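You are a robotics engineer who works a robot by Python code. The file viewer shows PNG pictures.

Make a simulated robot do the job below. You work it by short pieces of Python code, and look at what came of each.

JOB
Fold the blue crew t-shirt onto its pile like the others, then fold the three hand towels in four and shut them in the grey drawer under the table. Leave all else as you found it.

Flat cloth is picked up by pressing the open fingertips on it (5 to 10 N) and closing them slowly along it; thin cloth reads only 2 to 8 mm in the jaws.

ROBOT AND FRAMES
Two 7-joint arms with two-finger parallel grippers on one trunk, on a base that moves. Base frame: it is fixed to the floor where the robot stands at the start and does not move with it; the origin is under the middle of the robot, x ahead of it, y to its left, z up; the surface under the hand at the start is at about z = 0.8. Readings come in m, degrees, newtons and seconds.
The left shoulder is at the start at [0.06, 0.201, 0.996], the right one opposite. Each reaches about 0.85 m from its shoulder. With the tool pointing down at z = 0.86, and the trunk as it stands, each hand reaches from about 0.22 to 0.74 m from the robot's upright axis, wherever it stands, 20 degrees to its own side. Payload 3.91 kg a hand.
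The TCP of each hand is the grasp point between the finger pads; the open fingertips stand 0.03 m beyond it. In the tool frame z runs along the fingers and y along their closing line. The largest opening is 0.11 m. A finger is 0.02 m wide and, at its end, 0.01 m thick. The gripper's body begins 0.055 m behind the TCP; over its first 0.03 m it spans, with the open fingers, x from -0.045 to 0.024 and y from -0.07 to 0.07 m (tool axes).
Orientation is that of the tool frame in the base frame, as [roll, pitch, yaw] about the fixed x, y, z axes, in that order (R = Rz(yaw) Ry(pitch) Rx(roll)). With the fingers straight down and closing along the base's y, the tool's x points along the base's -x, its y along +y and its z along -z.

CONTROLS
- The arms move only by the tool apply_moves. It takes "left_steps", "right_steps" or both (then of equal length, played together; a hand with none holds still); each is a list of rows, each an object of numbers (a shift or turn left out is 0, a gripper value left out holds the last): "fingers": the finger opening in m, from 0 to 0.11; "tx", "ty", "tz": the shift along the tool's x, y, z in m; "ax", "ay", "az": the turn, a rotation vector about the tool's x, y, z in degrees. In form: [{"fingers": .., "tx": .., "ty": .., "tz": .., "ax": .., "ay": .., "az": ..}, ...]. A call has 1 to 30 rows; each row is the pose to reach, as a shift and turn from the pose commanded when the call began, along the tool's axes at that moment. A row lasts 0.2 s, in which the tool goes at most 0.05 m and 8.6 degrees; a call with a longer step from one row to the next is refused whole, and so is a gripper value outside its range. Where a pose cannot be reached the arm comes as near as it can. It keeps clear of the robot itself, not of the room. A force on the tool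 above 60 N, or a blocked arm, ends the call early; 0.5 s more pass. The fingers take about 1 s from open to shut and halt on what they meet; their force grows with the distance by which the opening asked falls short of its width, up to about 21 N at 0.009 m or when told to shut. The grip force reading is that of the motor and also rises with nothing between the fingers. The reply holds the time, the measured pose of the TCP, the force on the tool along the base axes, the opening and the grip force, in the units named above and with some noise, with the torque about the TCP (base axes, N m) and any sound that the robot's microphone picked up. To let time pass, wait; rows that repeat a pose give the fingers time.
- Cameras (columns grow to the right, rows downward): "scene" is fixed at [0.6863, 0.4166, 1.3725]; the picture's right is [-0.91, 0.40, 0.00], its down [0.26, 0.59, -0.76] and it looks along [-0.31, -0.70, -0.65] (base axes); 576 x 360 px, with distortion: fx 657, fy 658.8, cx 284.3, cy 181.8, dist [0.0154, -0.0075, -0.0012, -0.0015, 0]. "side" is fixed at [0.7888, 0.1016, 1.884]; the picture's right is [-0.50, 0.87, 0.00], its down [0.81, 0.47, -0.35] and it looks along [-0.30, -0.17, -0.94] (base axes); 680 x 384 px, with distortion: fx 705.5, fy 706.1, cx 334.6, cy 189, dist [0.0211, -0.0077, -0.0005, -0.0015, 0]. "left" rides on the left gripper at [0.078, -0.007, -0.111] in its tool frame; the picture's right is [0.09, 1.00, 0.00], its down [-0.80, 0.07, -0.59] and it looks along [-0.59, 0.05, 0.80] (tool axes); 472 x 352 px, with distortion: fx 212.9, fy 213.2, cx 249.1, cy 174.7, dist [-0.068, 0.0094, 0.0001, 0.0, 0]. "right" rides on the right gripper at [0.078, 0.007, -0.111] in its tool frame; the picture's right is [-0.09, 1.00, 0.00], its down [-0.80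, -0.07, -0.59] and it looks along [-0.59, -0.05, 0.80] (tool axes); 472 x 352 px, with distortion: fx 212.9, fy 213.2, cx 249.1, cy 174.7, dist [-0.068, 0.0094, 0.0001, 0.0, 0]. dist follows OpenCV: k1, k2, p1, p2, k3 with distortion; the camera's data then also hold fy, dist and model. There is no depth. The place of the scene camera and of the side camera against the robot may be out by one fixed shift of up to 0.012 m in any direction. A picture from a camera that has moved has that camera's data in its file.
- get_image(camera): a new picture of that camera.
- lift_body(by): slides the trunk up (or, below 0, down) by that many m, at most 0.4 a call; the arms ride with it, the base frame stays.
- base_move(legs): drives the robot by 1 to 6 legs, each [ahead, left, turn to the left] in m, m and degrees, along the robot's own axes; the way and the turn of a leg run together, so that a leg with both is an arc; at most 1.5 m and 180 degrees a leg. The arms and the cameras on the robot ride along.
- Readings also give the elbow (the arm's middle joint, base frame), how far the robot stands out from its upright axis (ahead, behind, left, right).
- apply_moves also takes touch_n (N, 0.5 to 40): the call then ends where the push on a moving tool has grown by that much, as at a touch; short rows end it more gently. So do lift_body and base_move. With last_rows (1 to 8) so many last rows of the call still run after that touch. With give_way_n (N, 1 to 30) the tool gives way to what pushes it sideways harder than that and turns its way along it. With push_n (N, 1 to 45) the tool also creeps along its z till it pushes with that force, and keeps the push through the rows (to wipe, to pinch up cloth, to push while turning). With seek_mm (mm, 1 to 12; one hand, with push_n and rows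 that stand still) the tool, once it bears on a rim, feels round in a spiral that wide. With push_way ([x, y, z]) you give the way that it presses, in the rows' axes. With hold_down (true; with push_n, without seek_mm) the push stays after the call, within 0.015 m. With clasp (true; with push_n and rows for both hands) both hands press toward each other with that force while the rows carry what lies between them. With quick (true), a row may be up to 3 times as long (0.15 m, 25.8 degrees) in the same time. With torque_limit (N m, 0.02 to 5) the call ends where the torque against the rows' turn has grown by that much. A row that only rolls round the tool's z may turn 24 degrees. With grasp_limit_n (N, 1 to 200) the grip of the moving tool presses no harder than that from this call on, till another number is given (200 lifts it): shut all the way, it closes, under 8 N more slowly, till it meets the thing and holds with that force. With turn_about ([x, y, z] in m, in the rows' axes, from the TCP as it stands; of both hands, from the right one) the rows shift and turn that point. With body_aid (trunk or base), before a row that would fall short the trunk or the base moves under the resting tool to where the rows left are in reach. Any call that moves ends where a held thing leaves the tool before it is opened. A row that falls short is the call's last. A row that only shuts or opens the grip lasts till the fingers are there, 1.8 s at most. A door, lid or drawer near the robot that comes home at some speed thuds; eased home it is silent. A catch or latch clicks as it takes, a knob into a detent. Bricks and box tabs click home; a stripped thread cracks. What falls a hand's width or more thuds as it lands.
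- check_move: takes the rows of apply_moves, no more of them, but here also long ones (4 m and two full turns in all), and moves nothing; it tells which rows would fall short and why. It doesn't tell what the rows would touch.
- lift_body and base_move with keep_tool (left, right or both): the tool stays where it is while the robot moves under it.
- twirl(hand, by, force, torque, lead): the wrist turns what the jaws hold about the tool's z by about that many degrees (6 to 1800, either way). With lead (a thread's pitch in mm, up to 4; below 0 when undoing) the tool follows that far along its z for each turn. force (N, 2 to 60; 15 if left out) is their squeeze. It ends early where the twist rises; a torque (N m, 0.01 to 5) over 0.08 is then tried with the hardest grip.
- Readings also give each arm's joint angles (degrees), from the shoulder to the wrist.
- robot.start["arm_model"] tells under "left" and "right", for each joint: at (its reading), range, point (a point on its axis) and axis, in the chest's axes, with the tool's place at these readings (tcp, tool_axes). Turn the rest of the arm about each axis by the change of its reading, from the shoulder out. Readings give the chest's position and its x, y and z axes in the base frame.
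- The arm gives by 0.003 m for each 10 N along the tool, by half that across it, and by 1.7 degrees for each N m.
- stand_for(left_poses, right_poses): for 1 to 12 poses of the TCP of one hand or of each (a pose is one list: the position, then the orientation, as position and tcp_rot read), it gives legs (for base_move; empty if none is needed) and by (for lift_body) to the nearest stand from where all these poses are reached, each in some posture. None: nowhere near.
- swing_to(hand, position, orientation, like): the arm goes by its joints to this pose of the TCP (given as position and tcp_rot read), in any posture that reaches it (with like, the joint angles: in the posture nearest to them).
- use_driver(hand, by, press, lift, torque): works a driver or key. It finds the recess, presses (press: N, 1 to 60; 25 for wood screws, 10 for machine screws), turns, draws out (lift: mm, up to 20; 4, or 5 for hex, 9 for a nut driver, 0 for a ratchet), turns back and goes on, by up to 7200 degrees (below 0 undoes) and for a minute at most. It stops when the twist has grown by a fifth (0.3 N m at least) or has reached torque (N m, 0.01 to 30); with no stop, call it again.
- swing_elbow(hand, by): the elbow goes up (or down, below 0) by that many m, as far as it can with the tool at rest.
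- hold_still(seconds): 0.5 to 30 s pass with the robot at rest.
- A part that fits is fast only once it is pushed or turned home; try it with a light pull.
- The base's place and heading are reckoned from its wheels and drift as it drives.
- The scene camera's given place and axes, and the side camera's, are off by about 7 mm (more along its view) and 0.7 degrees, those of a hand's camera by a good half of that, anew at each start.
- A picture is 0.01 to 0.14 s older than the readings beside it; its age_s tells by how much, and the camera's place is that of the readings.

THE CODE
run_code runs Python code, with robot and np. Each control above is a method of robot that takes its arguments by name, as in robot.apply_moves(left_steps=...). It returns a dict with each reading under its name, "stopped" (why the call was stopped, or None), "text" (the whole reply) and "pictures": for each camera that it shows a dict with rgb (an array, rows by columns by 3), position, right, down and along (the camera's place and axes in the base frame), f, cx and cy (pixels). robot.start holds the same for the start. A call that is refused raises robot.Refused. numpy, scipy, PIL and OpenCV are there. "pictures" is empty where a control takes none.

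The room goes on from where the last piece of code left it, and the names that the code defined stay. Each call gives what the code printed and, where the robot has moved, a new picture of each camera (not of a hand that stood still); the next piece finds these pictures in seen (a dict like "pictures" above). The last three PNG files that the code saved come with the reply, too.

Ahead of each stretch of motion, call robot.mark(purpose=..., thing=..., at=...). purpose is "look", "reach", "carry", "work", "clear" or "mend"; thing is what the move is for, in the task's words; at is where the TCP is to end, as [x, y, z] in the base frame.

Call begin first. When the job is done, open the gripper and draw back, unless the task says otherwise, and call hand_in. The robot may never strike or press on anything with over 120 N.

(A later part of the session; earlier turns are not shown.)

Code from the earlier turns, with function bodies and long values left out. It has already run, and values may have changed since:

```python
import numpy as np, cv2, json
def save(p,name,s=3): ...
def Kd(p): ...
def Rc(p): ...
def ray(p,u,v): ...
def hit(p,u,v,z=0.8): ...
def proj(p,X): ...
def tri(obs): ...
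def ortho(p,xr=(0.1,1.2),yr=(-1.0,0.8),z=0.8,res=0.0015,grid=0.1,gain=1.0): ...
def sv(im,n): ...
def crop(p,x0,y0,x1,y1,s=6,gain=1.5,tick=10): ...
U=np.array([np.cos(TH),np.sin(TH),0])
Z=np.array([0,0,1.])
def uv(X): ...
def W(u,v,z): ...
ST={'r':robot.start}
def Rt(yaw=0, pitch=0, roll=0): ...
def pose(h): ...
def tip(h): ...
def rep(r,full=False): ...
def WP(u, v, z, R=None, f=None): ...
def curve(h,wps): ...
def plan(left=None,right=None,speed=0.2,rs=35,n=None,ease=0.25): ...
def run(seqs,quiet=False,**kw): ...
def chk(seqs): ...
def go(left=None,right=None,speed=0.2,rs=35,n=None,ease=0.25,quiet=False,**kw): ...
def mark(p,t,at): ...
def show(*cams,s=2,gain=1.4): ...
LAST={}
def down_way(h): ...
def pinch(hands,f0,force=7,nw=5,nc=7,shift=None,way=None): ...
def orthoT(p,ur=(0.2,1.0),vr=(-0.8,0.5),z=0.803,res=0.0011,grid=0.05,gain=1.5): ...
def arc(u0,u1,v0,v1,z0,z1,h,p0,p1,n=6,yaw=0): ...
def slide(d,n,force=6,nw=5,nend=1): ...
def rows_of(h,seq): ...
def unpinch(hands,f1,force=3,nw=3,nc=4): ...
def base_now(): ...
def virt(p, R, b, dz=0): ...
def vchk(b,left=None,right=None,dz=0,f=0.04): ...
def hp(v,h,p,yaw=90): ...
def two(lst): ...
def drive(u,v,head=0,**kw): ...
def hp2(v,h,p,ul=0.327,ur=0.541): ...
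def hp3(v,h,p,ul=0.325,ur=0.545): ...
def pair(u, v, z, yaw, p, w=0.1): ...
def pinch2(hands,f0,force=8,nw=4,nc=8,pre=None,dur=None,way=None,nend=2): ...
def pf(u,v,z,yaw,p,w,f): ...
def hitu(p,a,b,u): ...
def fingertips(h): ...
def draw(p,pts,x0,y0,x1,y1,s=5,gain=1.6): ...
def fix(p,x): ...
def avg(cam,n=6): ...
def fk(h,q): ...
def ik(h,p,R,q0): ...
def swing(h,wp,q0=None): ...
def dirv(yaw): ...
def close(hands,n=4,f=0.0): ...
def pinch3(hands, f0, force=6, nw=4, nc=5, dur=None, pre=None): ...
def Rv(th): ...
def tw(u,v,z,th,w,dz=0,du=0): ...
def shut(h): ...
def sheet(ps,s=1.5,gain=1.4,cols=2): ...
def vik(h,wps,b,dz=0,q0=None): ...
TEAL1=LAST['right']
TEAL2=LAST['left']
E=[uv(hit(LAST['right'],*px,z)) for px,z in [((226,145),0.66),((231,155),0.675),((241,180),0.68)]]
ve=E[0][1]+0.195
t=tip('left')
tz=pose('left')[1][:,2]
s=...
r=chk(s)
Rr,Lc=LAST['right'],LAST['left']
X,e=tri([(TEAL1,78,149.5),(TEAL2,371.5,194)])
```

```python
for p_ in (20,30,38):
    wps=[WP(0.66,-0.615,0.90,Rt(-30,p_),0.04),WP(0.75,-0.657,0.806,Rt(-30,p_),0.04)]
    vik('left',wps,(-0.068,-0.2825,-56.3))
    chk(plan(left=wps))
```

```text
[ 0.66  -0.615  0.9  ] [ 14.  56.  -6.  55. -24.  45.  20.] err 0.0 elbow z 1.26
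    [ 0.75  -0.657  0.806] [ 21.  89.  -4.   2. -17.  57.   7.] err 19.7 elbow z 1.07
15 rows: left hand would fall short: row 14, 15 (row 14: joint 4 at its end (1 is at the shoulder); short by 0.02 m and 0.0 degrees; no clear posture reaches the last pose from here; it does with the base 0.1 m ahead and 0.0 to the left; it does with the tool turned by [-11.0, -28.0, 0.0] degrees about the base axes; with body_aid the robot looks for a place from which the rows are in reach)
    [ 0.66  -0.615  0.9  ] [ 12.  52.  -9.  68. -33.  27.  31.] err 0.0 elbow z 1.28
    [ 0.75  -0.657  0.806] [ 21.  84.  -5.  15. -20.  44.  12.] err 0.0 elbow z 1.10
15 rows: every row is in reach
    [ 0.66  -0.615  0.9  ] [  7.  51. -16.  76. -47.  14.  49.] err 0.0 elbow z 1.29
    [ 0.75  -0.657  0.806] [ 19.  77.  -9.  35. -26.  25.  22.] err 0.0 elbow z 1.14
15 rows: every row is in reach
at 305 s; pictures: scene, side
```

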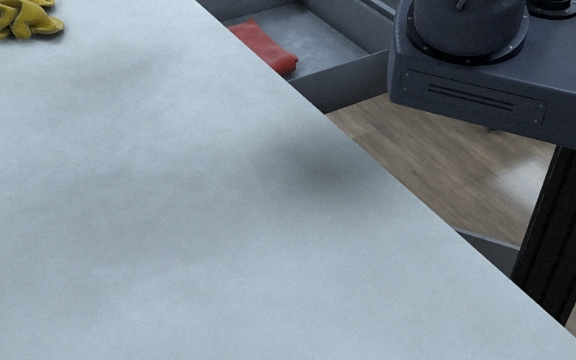

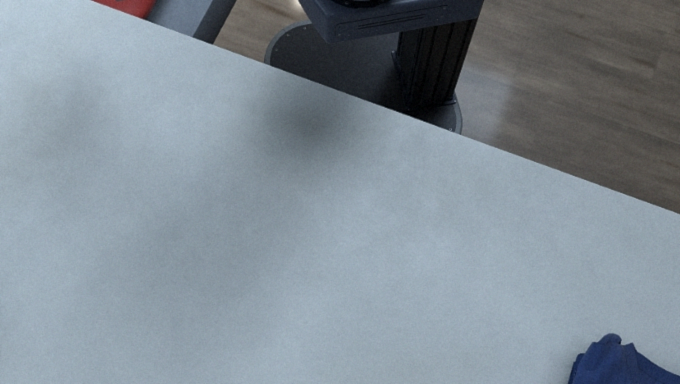

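```python
mark('reach','teal hand towel',W(0.67,-0.62,0.90))
s=plan(left=[WP(0.52,-0.585,0.97,Rt(-36,25)),WP(0.69,-0.625,0.88,Rt(-28,35),0.04)],speed=0.25);r=chk(s)
if 'short' not in r['text']: run(s)
show('left',gain=1.3)
sv(orthoT(LAST['left'],(0.66,1.0),(-0.92,-0.48),0.806,0.0005,0.02,1.4),'b.png')
```

```text
10 rows: every row is in reach
t=308.4 stopped=None
  l tip uv [ 0.6891 -0.626   0.8795] F [-0.5, 0.8, 0.5] open 0.042 grip 0.0 q [19.7, 56.6, 3.0, 63.9, -56.7, 26.5, 47.7]
  r tip uv [-0.1789 -0.7795  0.9302] F [-0.6, 0.0, -0.2] open 0.1 grip 0.1 q [-19.0, 28.5, -72.3, 119.8, 46.7, 45.8, -127.9]
   left joints allow a turn about the tool's z of: [220.0, -200.0]
at 308 s; pictures: scene, left, side, a.png, b.png
```

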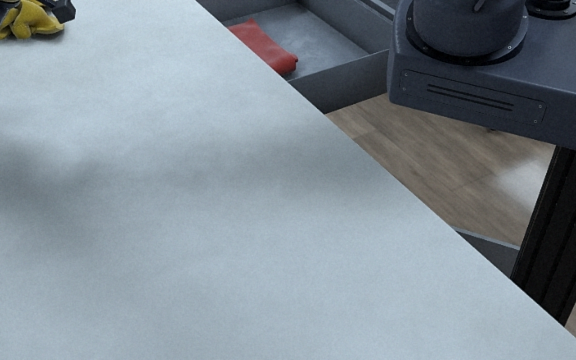

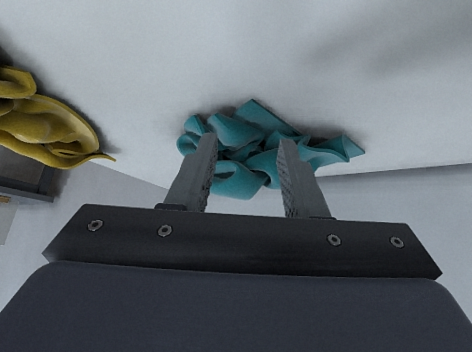

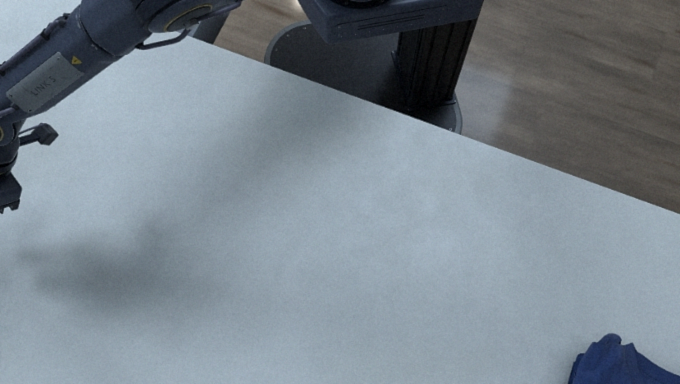

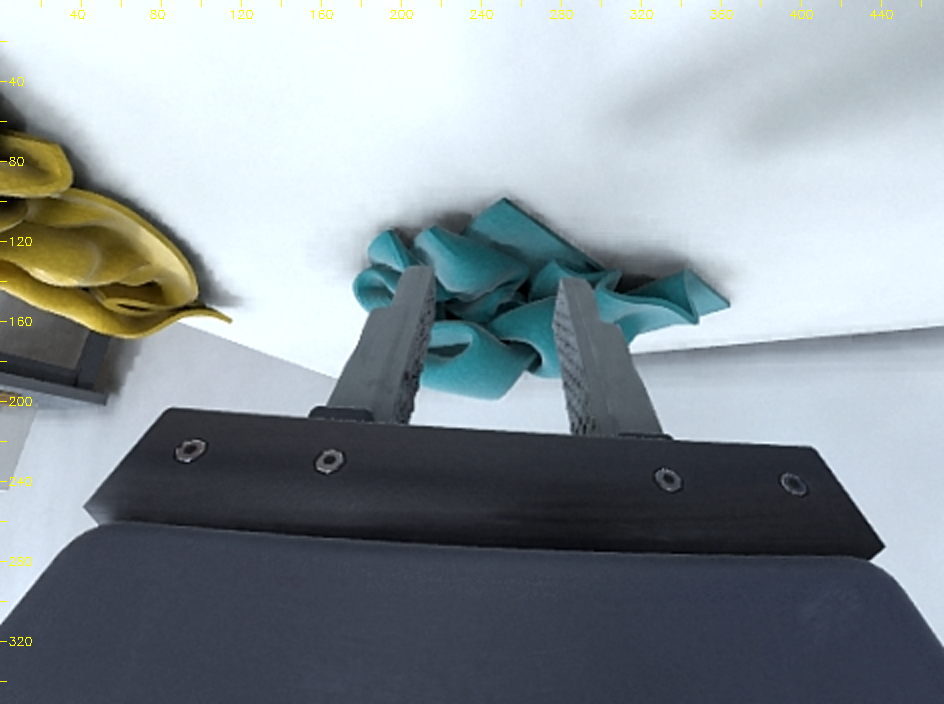

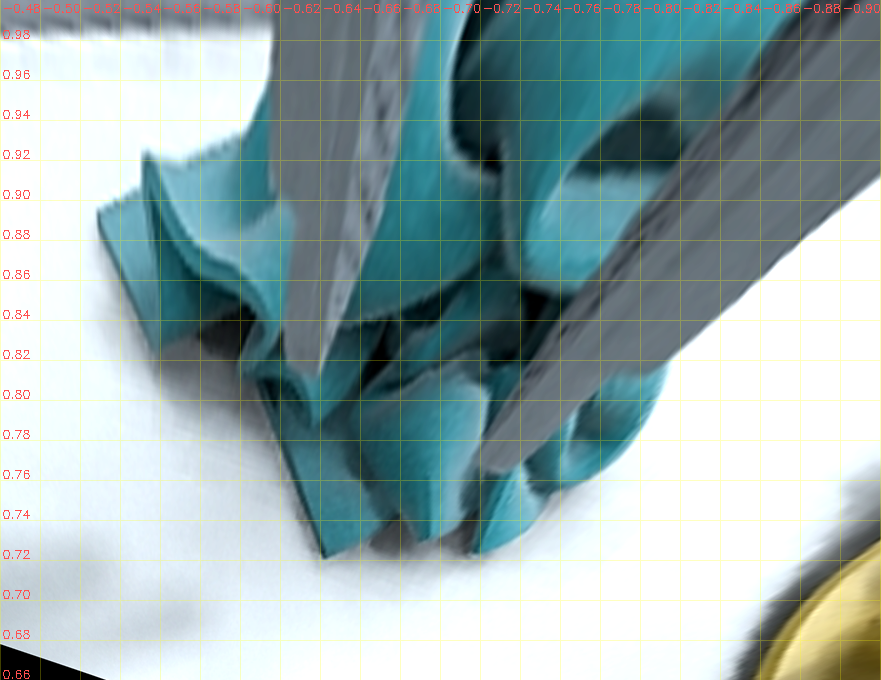

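```python
Lc=avg('left',6);TEAL3=Lc;YEL1=Lc
sv(crop(Lc,170,85,375,205,6,1.8),'a.png')
sv(crop(Lc,0,55,130,180,7,1.8),'b.png')
X,e=tri([(TEAL1,78,149.5),(TEAL2,371.5,194),(Lc,252,98.5)]);print('teal corner',uv(X),e, uv(hit(Lc,252,98.5,0.803)))
```

```text
teal corner [ 0.7386 -0.6482  0.7949] [0.0003637480344202842, 0.003022996574907125, 0.003373694243807766] [ 0.7244 -0.6432  0.803 ]
at 308 s; pictures: a.png, b.png
```

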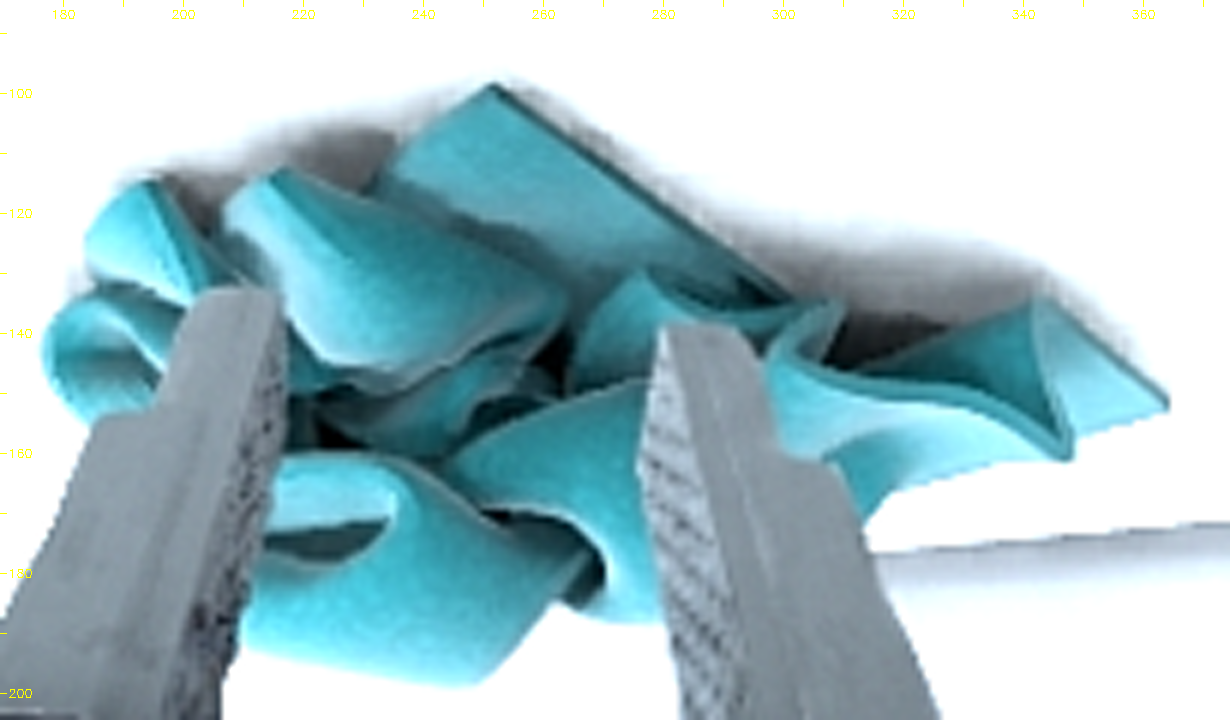

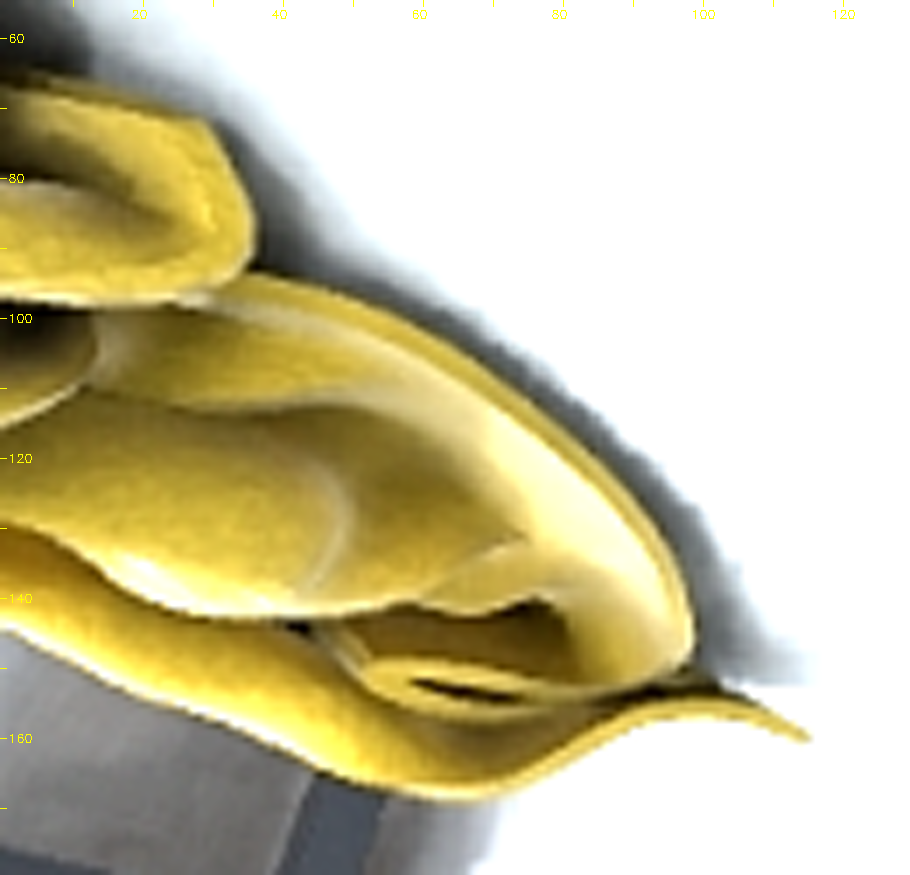

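```python
for obs in [[(TEAL3,216,112.5),(TEAL1,49,142)],[(TEAL3,216,112.5),(TEAL2,360.5,210)],[(TEAL3,264,135),(TEAL1,61,164)],[(TEAL3,264,135),(TEAL2,393,204)],[(TEAL3,364,152),(TEAL2,471,174.5)],[(TEAL3,364,152),(TEAL1,103,199)]]:
    X,e=tri(obs);print(uv(X),np.round(e,4))
def fingers_pts(p,R,f):
    return [p+R@np.array([x,s*y,0]) for s in(-1,1) for x in(-0.01,0.01) for y in (f/2,f/2+0.01)]
A=hit(TEAL3,252,98.5,0.802);yw=-20
p=A+dirv(yw)*0.026;p[2]=0.808
sv(draw(TEAL3,fingers_pts(p,Rt(yw,33),0.036),190,80,320,160,9,1.8),'a.png')
chk(plan(left=[(p,Rt(yw,33),0.036)]));vik('left',[(p,Rt(yw,33),0)],(-0.068,-0.2825,-56.3))
```

```text
[ 0.7315 -0.692   0.8067] [0.0023 0.0023]
[ 0.7203 -0.6811  0.8193] [0.0045 0.0045]
[ 0.802  -0.6587  0.8033] [0.0011 0.0011]
[ 0.811  -0.6623  0.8   ] [0.0031 0.0031]
[ 0.9059 -0.5284  0.8019] [0.0027 0.0027]
[ 0.9779 -0.5203  0.77  ] [0.0021 0.0021]
3 rows: every row is in reach
    [ 0.75   -0.6526  0.808 ] [ 19.  81.  -6.  24. -32.  39.  32.] err 0.0 elbow z 1.12
at 308 s; pictures: scene, side, a.png
```

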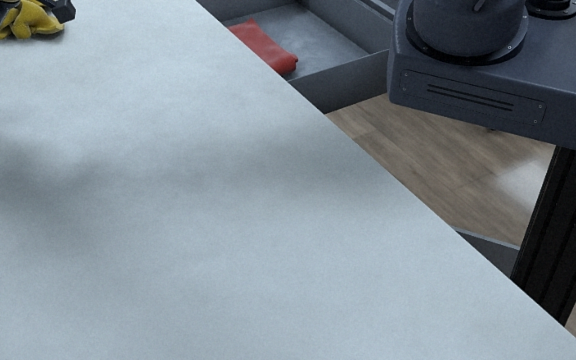

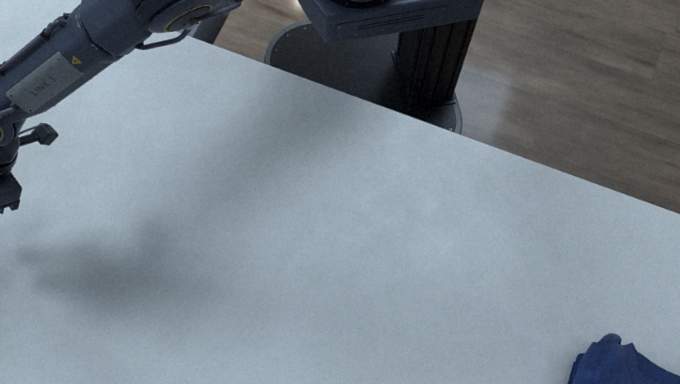

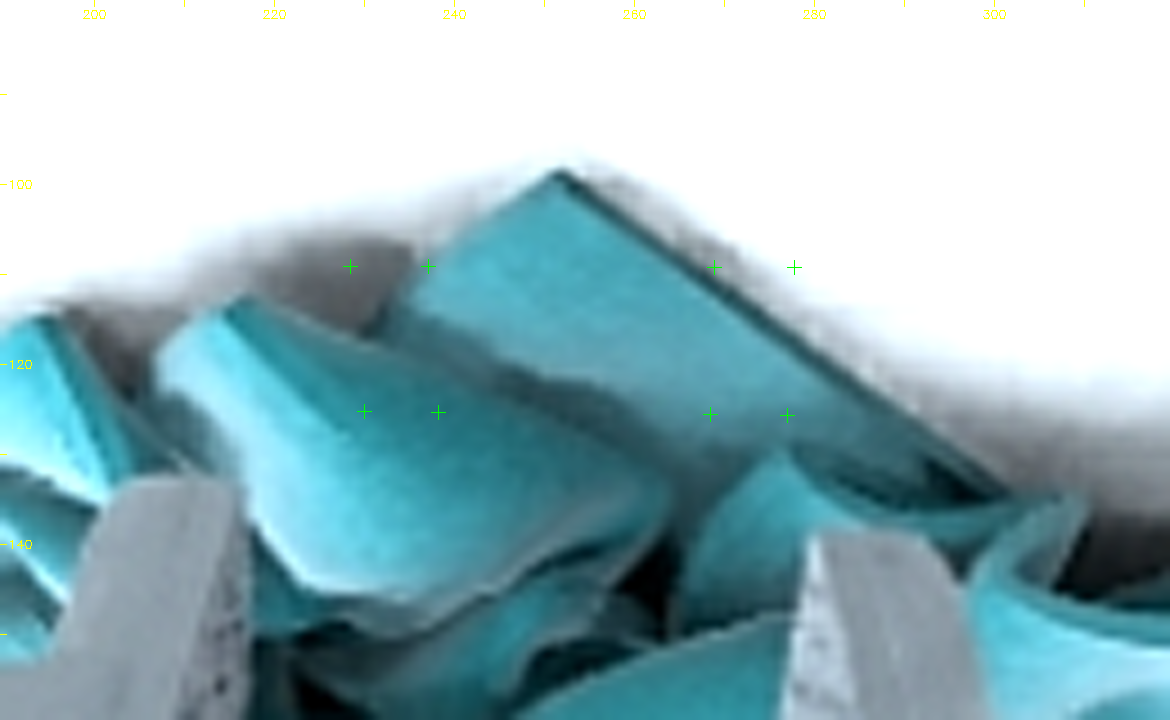

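```python
yw=-14;RA=Rt(yw,34);p=A+dirv(-12)*0.0245;p[2]=0.8135
vik('left',[(p-0.008*Z,RA,0)],(-0.068,-0.2825,-56.3))
s=plan(left=[(p-0.025*dirv(yw)+0.02*Z,RA,0.035),(p,RA,0.034)],speed=0.1);r=chk(s)
mark('reach','teal hand towel',p-0.03*RA[:,2])
if 'short' not in r['text']:
    run(s)
    show('left',gain=1.4)
    sv(crop(LAST['left'],170,70,330,200,6,1.8),'b.png')
```

```text
[ 0.7495 -0.6488  0.8055] [ 18.  82.  -8.  24. -37.  40.  43.] err 0.0 elbow z 1.12
6 rows: every row is in reach
t=310.6 stopped=None
  l tip uv [ 0.7498 -0.6485  0.8138] F [-0.7, 0.4, 0.1] open 0.035 grip 0.1 q [19.5, 79.9, 3.4, 26.3, -49.9, 41.7, 46.5]
  r tip uv [-0.1789 -0.7795  0.9302] F [-0.6, -0.1, -0.2] open 0.1 grip 0.0 q [-19.1, 28.5, -72.3, 119.8, 46.7, 45.8, -127.9]
   left joints allow a turn about the tool's z of: [220.0, -130.0]
at 311 s; pictures: scene, left, side, a.png, b.png
```

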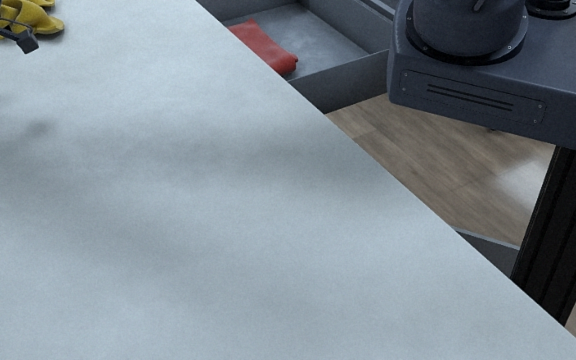

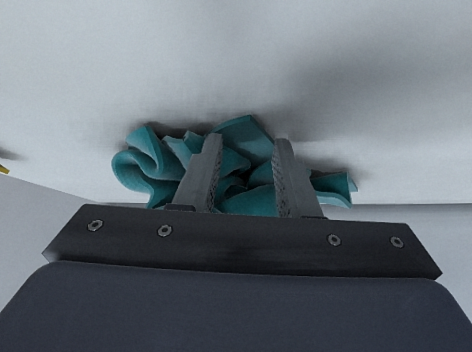

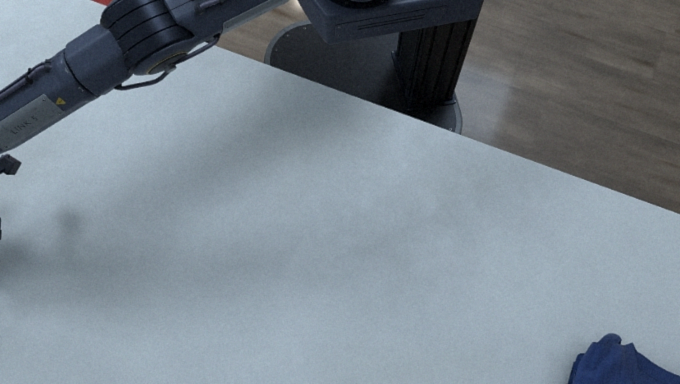

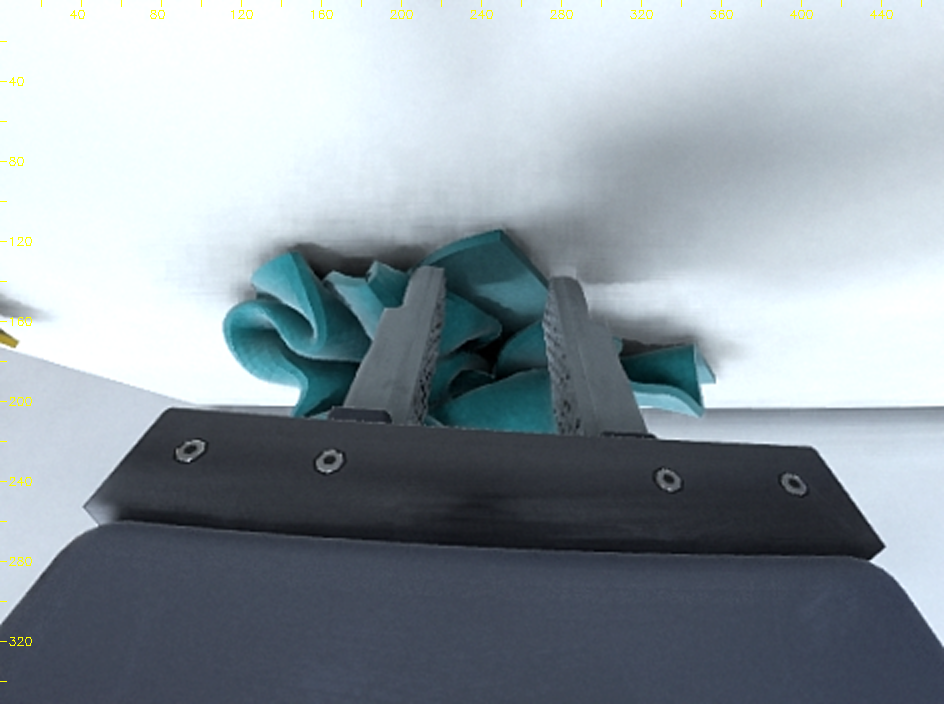

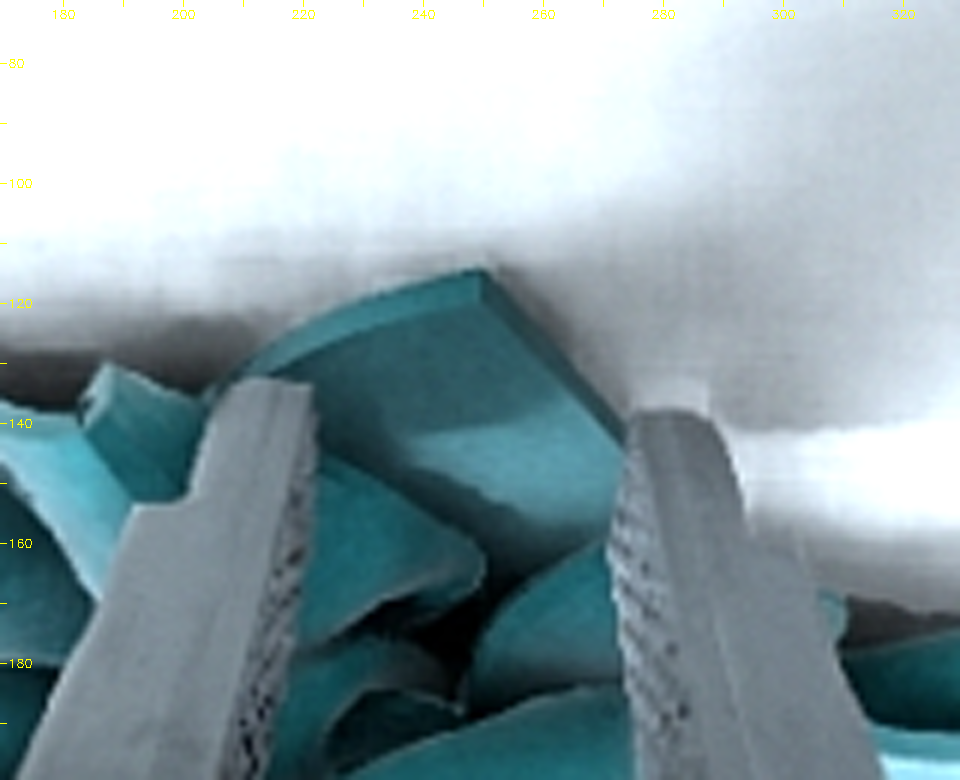

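```python
mark('work','teal hand towel',pose('left')[0])
pinch3(['left'],0.034,force=6,nw=3,nc=4)
show('left',gain=1.4)
sv(crop(LAST['left'],170,70,330,200,6,1.8),'b.png')
```

```text
t=313.4 stopped=None
  l tip uv [ 0.7494 -0.6485  0.8087] F [0.0, -0.9, 6.3] open 0.0043 grip 12.4 q [19.6, 80.2, 2.8, 27.0, -50.2, 40.2, 47.6]
  r tip uv [-0.1792 -0.7796  0.9301] F [-0.5, 0.0, -0.3] open 0.1 grip 0.1 q [-19.0, 28.5, -72.2, 119.8, 46.7, 45.8, -127.9]
   left joints allow a turn about the tool's z of: [220.0, -130.0]
at 313 s; pictures: scene, left, side, a.png, b.png
```

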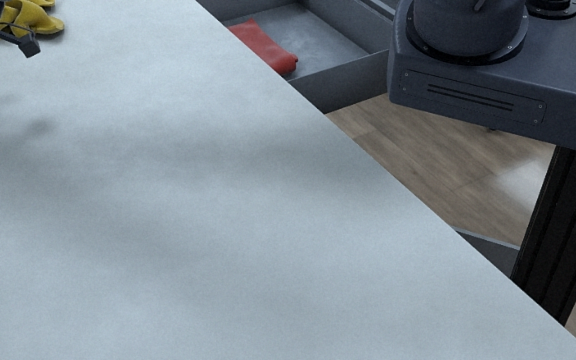

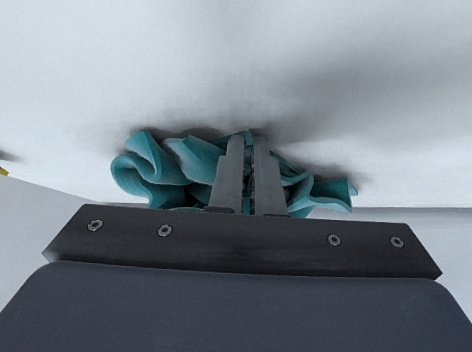

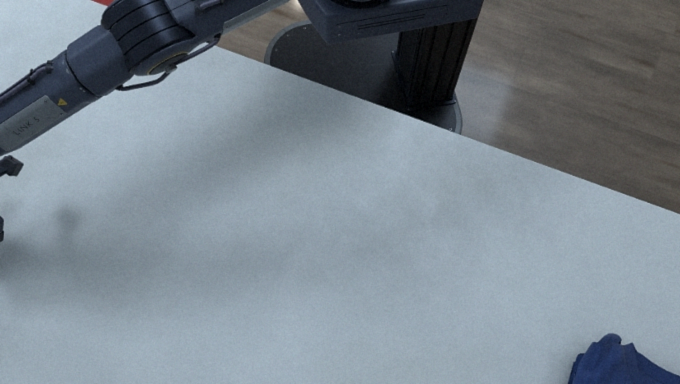

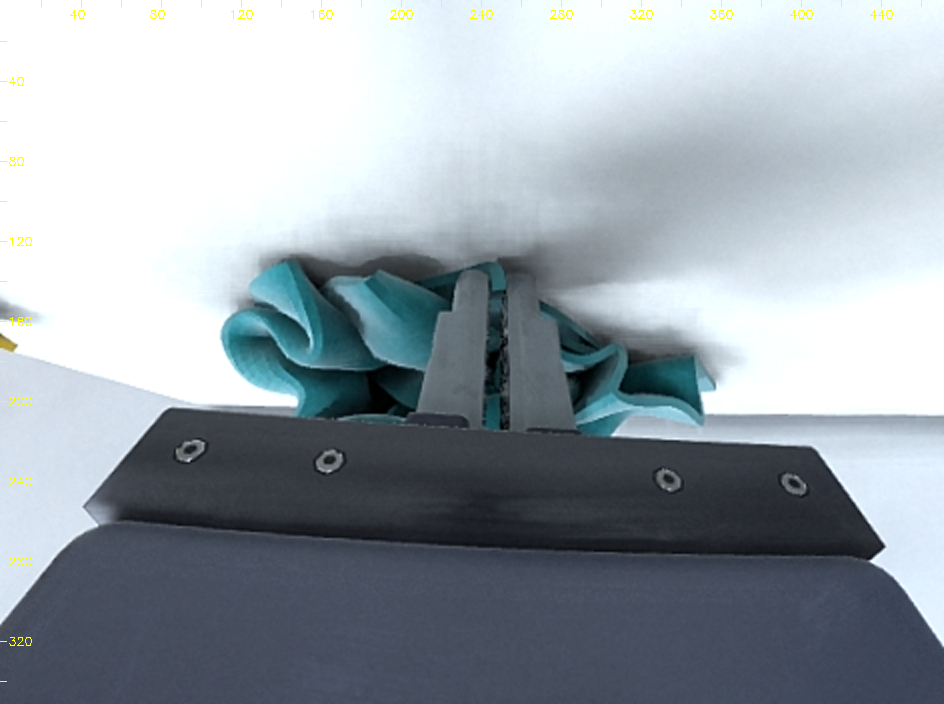

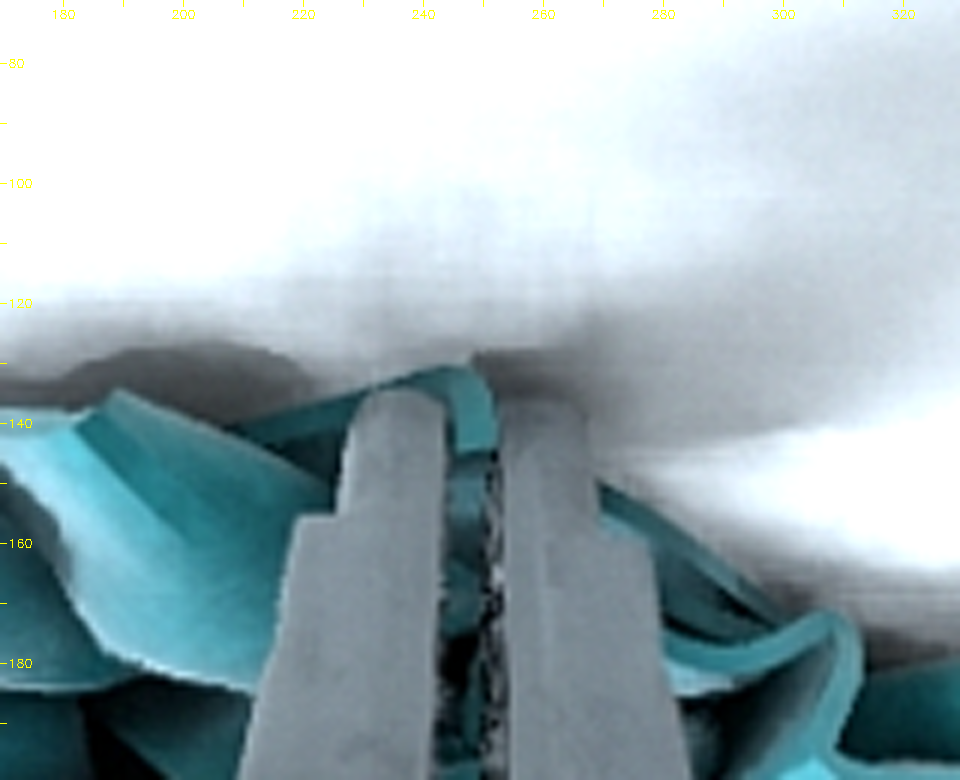

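```python
mark('carry','teal hand towel',W(0.5,-0.48,1.2))
shut('left')
t=tip('left')
s=plan(left=[(t+0.05*Z-0.01*U,None,None),WP(0.68,-0.61,0.98,Rt(-25,34)),WP(0.53,-0.50,1.17,Rt(-50,30))],speed=0.2);r=chk(s)
if 'short' not in r['text']: run(s)
show('left','side','scene',gain=1.3)
```

```text
t=313.7 stopped=None
  l tip uv [ 0.7494 -0.6485  0.8087] F [0.0, -1.0, 6.1] open 0.0043 grip 13.3 q [19.6, 80.2, 2.8, 27.0, -50.2, 40.2, 47.6]
  r tip uv [-0.1792 -0.7796  0.9301] F [-0.5, 0.2, -0.2] open 0.1 grip 0.1 q [-19.0, 28.5, -72.2, 119.8, 46.7, 45.8, -127.9]
   left joints allow a turn about the tool's z of: [220.0, -130.0]
14 rows: every row is in reach
t=317.0 stopped=None
  l tip uv [ 0.5306 -0.5022  1.171 ] F [-0.5, 0.3, -0.7] open 0.0032 grip 20.9 q [29.4, 5.8, 22.2, 89.8, -23.1, 53.4, 1.5]
  r tip uv [-0.1788 -0.7796  0.9302] F [-0.3, 0.1, -0.3] open 0.1 grip 0.1 q [-19.0, 28.7, -72.1, 119.6, 46.7, 45.9, -127.8]
   left joints allow a turn about the tool's z of: [180.0, -170.0]
at 320 s; pictures: scene, left, side, a.png, b.png, c.png
```

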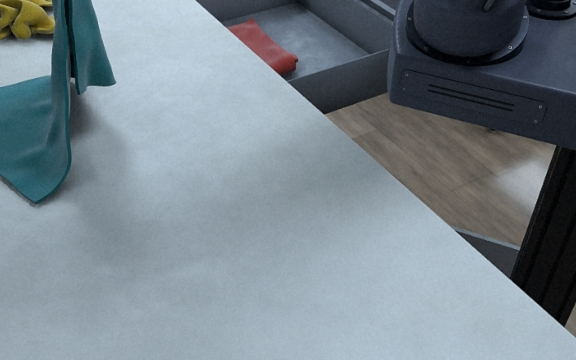

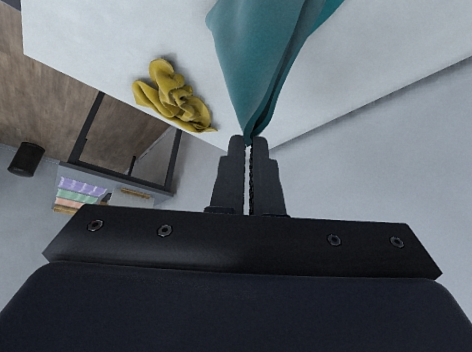

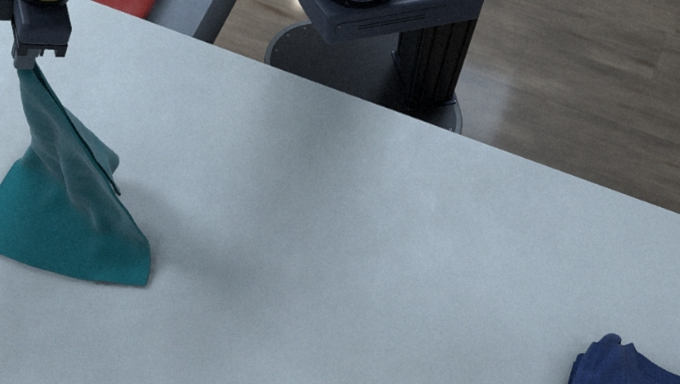

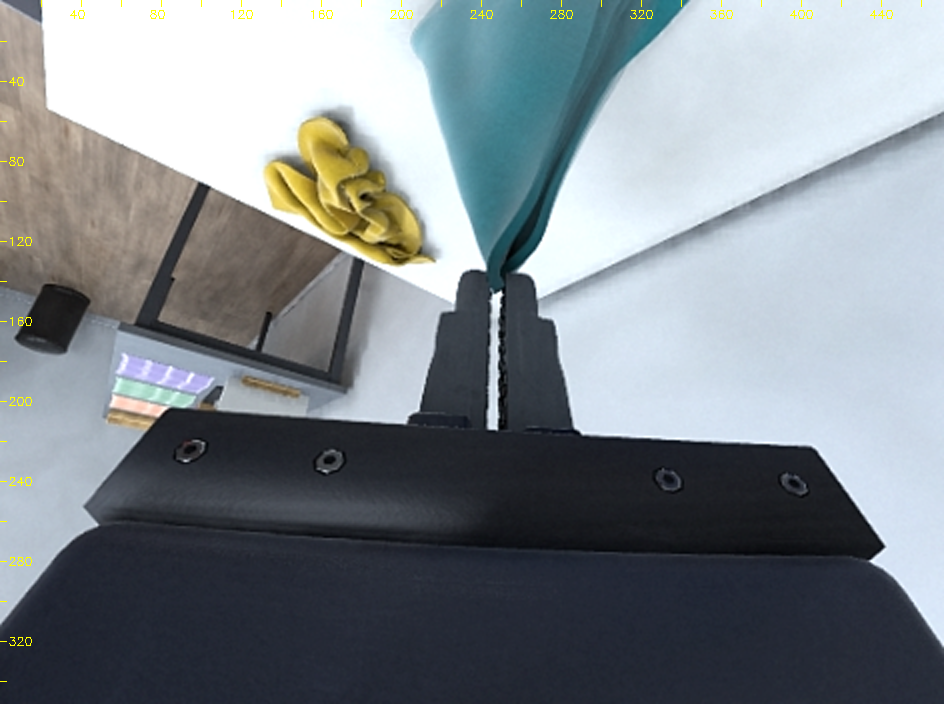

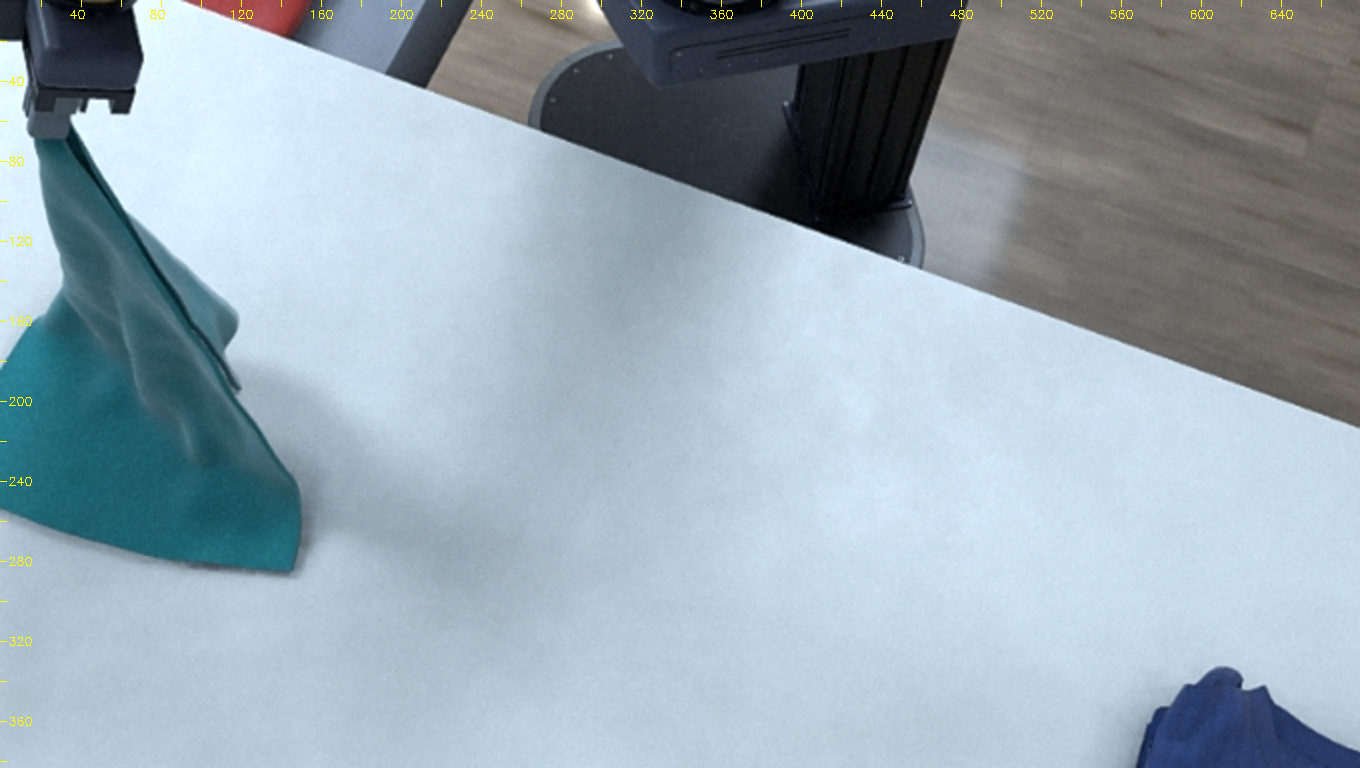

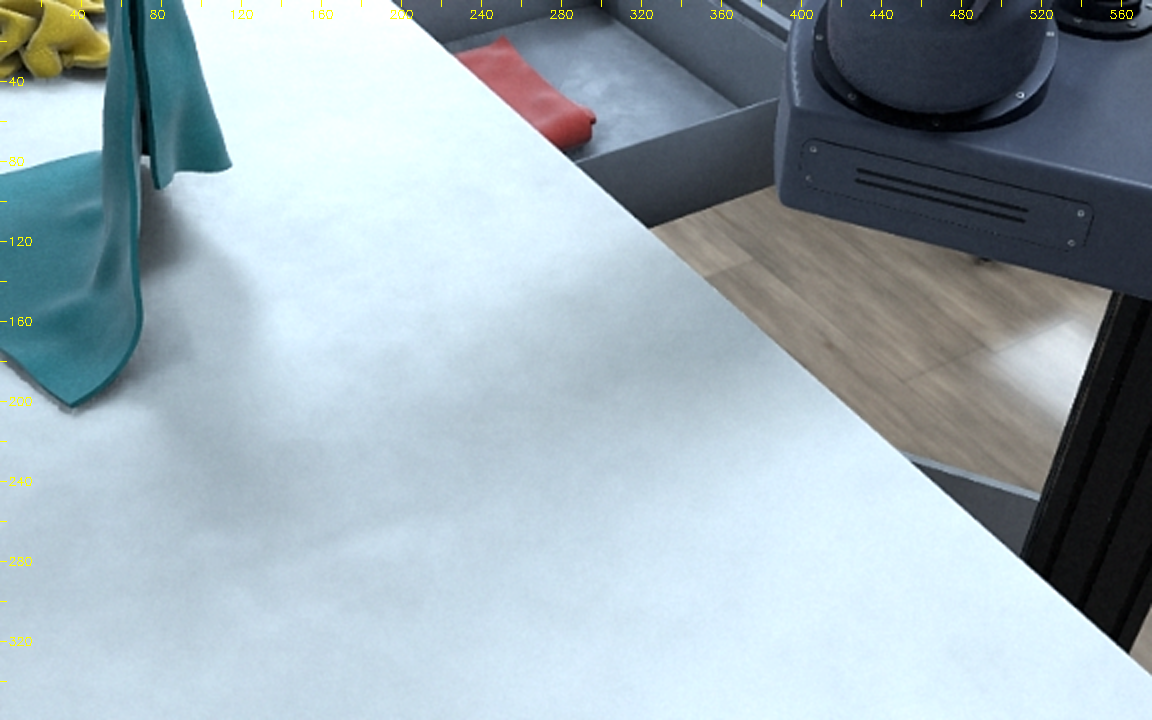

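```python
YEL2=LAST['left']
for a,b in [((146,285),(36,203)),((120,194),(78,94))]:
    X,e=tri([(LAST['side'],*a),(LAST['scene'],*b)]);print(uv(X),np.round(e,4),'dist to hand %.3f'%np.linalg.norm(X-tip('left')))
mark('carry','teal hand towel',W(0.45,0.03,0.99))
s=plan(left=[WP(0.47,-0.33,1.135,Rt(-55,22)),WP(0.45,-0.15,1.05,Rt(-60,15)),WP(0.45,0.02,0.96,Rt(-60,12))],speed=0.2);r=chk(s)
vik('left',[WP(0.45,0.02,0.96,Rt(-60,12))],(-0.068,-0.2825,-56.3),q0=[70,20,0,110,0,40,-40])
if 'short' not in r['text']: run(s)
show('side','scene',gain=1.3)
```

```text
[ 0.6726 -0.3743  0.8054] [0.0006 0.0006] dist to hand 0.413
[ 0.5769 -0.4423  0.899 ] [0.0006 0.0006] dist to hand 0.282
17 rows: every row is in reach
    [0.45 0.02 0.96] [  98.   11.   -4.  101.   21.   54. -119.] err 0.0 elbow z 1.40
t=324.0 stopped=None
  l tip uv [0.4509 0.0193 0.9572] F [-0.5, -0.1, 0.1] open 0.003 grip 21.1 q [62.1, 15.7, -48.2, 101.2, 35.1, 58.2, -130.3]
  r tip uv [-0.1786 -0.779   0.9305] F [-0.6, -0.1, -0.4] open 0.1 grip 0.1 q [-18.9, 28.8, -72.0, 119.6, 46.8, 45.8, -127.9]
   left joints allow a turn about the tool's z of: [50.0, -330.0]
at 324 s; pictures: scene, left, side, a.png, b.png
```

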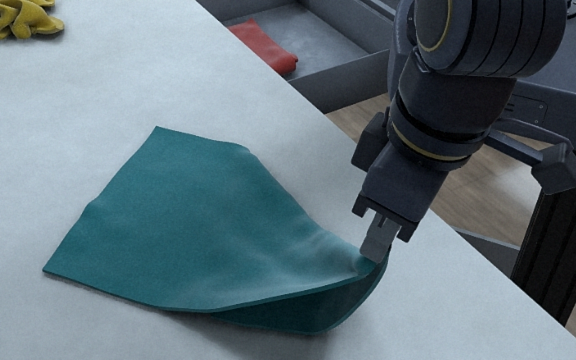

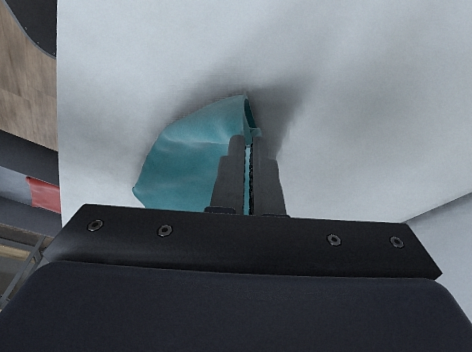

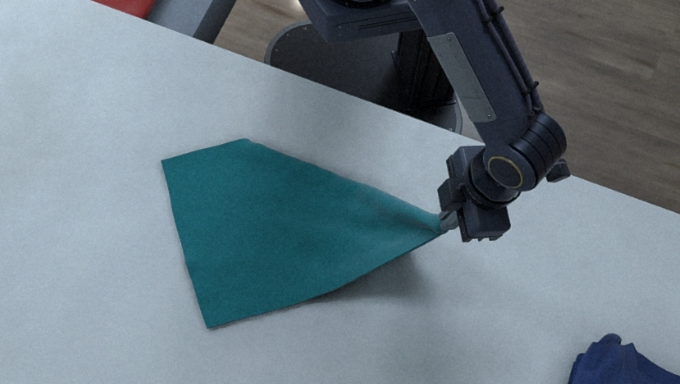

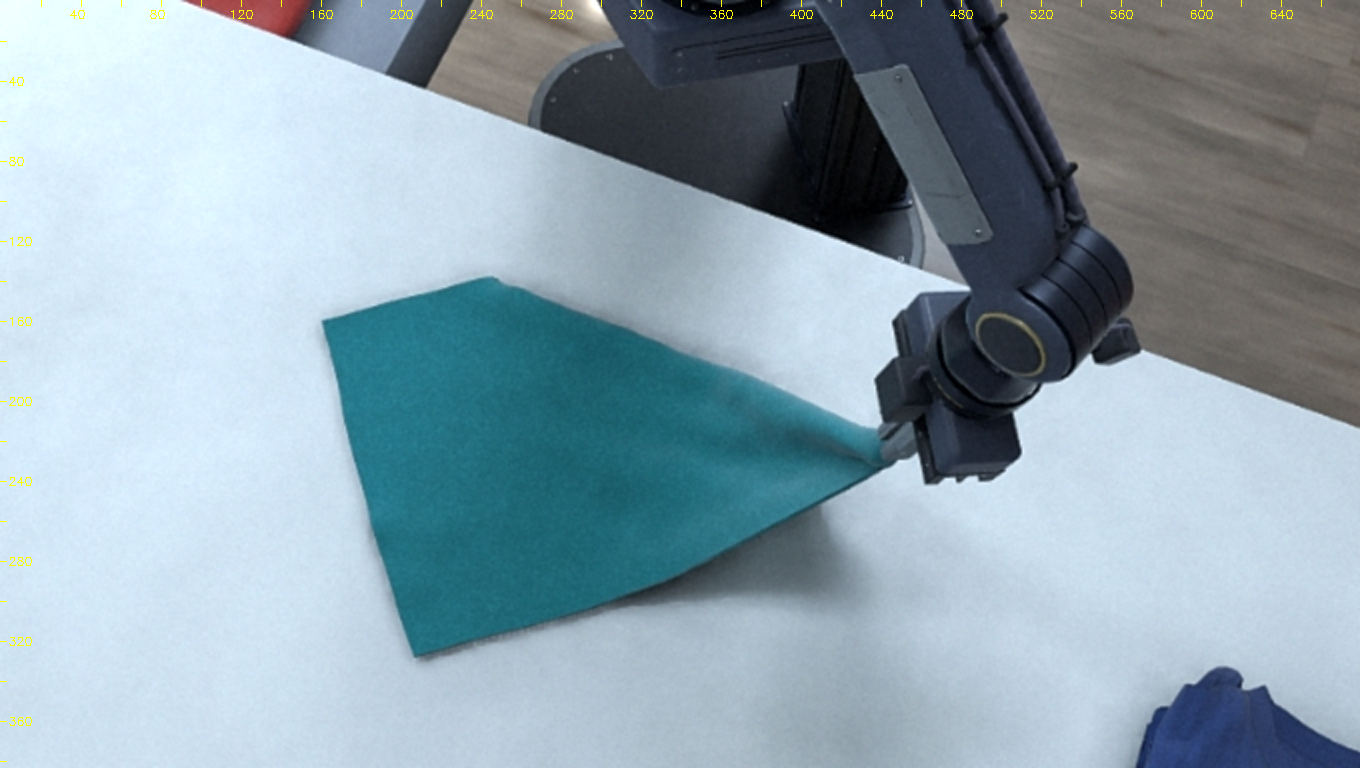

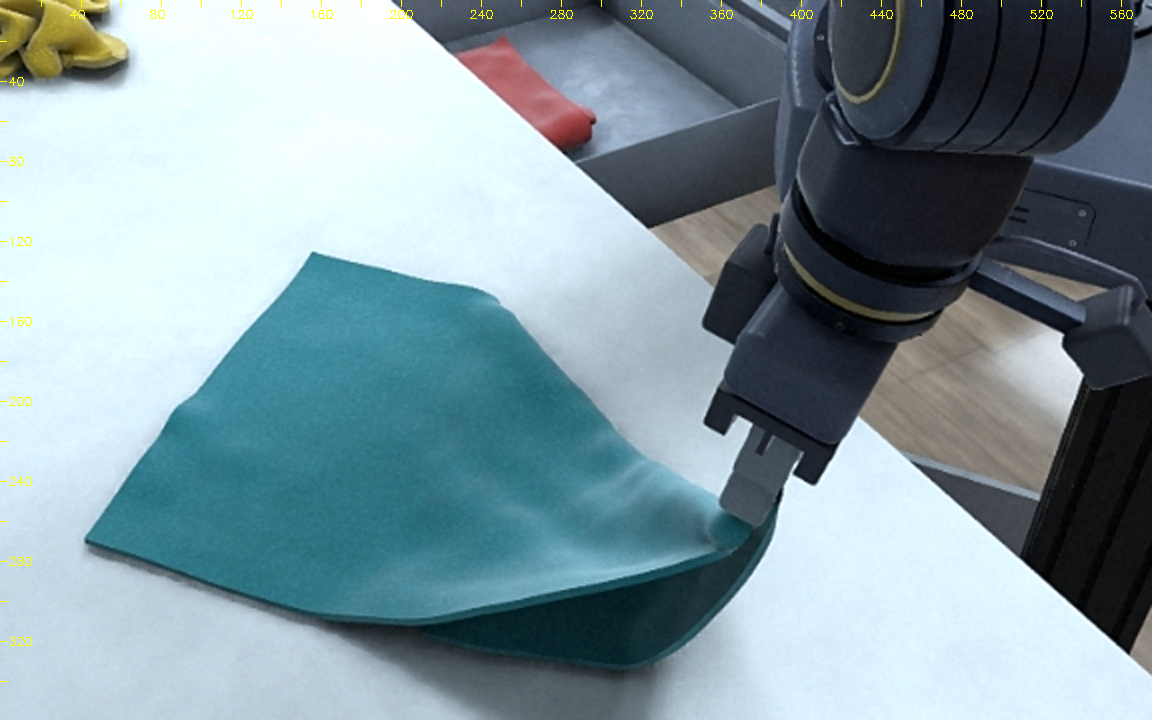

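```python
S_=LAST['side'];Sc_=LAST['scene']
B,e=tri([(S_,207,328),(Sc_,42.5,271)]);print('B',uv(B),e)
Dd,e=tri([(S_,161,160),(Sc_,156,126)]);print('D',uv(Dd),e,np.linalg.norm(B-Dd))
Ea=hit(S_,270,310.5,0.804);Ed=hit(S_,197,291,0.804);B=hit(S_,207,328,0.804)
aa=np.degrees(np.arctan2(*(uv(Ea)-uv(B))[[1,0]]));ad=np.degrees(np.arctan2(*(uv(Ed)-uv(B))[[1,0]]))%360;print(uv(B),aa,ad,(aa+ad)/2)
mark('reach','teal hand towel',W(0.64,-0.26,0.92))
drive(0.015,-0.267,0,keep_tool='left')
yb=(aa+ad)/2-180;RB=Rt(yb,15)
print(ST['r']['right_joint angles'])
s=plan(right=[WP(0.5,-0.45,0.96,Rt(15,15),0.07),(B-0.04*dirv(yb)+0.075*Z,RB,0.044)],speed=0.25);chk(s)
vik('right',[(B-0.024*dirv(yb),RB,0)],(0.015,-0.267,0))
```

```text
B [ 0.697  -0.2586  0.803 ] [9.235107773404642e-05, 9.235107773385413e-05]
D [ 0.4781 -0.4476  0.8094] [8.890264055926272e-05, 8.890264055889652e-05] 0.2892720003711177
[ 0.6972 -0.2584  0.804 ] 127.89945099111847 220.80136868613522 174.35040983862683
t=332.4 stopped=None
  l tip uv [0.4503 0.0182 0.9568] F [0.0, -0.5, -0.3] open 0.003 grip 20.7 q [-3.1, 21.9, -22.0, 108.5, 1.5, 42.7, -78.9]
  r tip uv [ 0.3669 -0.639   0.9301] F [-0.3, -0.1, -0.2] open 0.1 grip 0.0 q [-19.0, 28.6, -72.1, 119.7, 46.7, 45.8, -127.9]
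  base uv [ 0.0178 -0.2671  0.    ] head 0.4000000000000006
[-19.0, 28.6, -72.1, 119.7, 46.7, 45.8, -127.9]
13 rows: every row is in reach
    [ 0.6733 -0.2561  0.804 ] [-20.  80.  -2.  51. -32.  46.  45.] err 0.0 elbow z 1.20
at 332 s; pictures: scene, right, side
```

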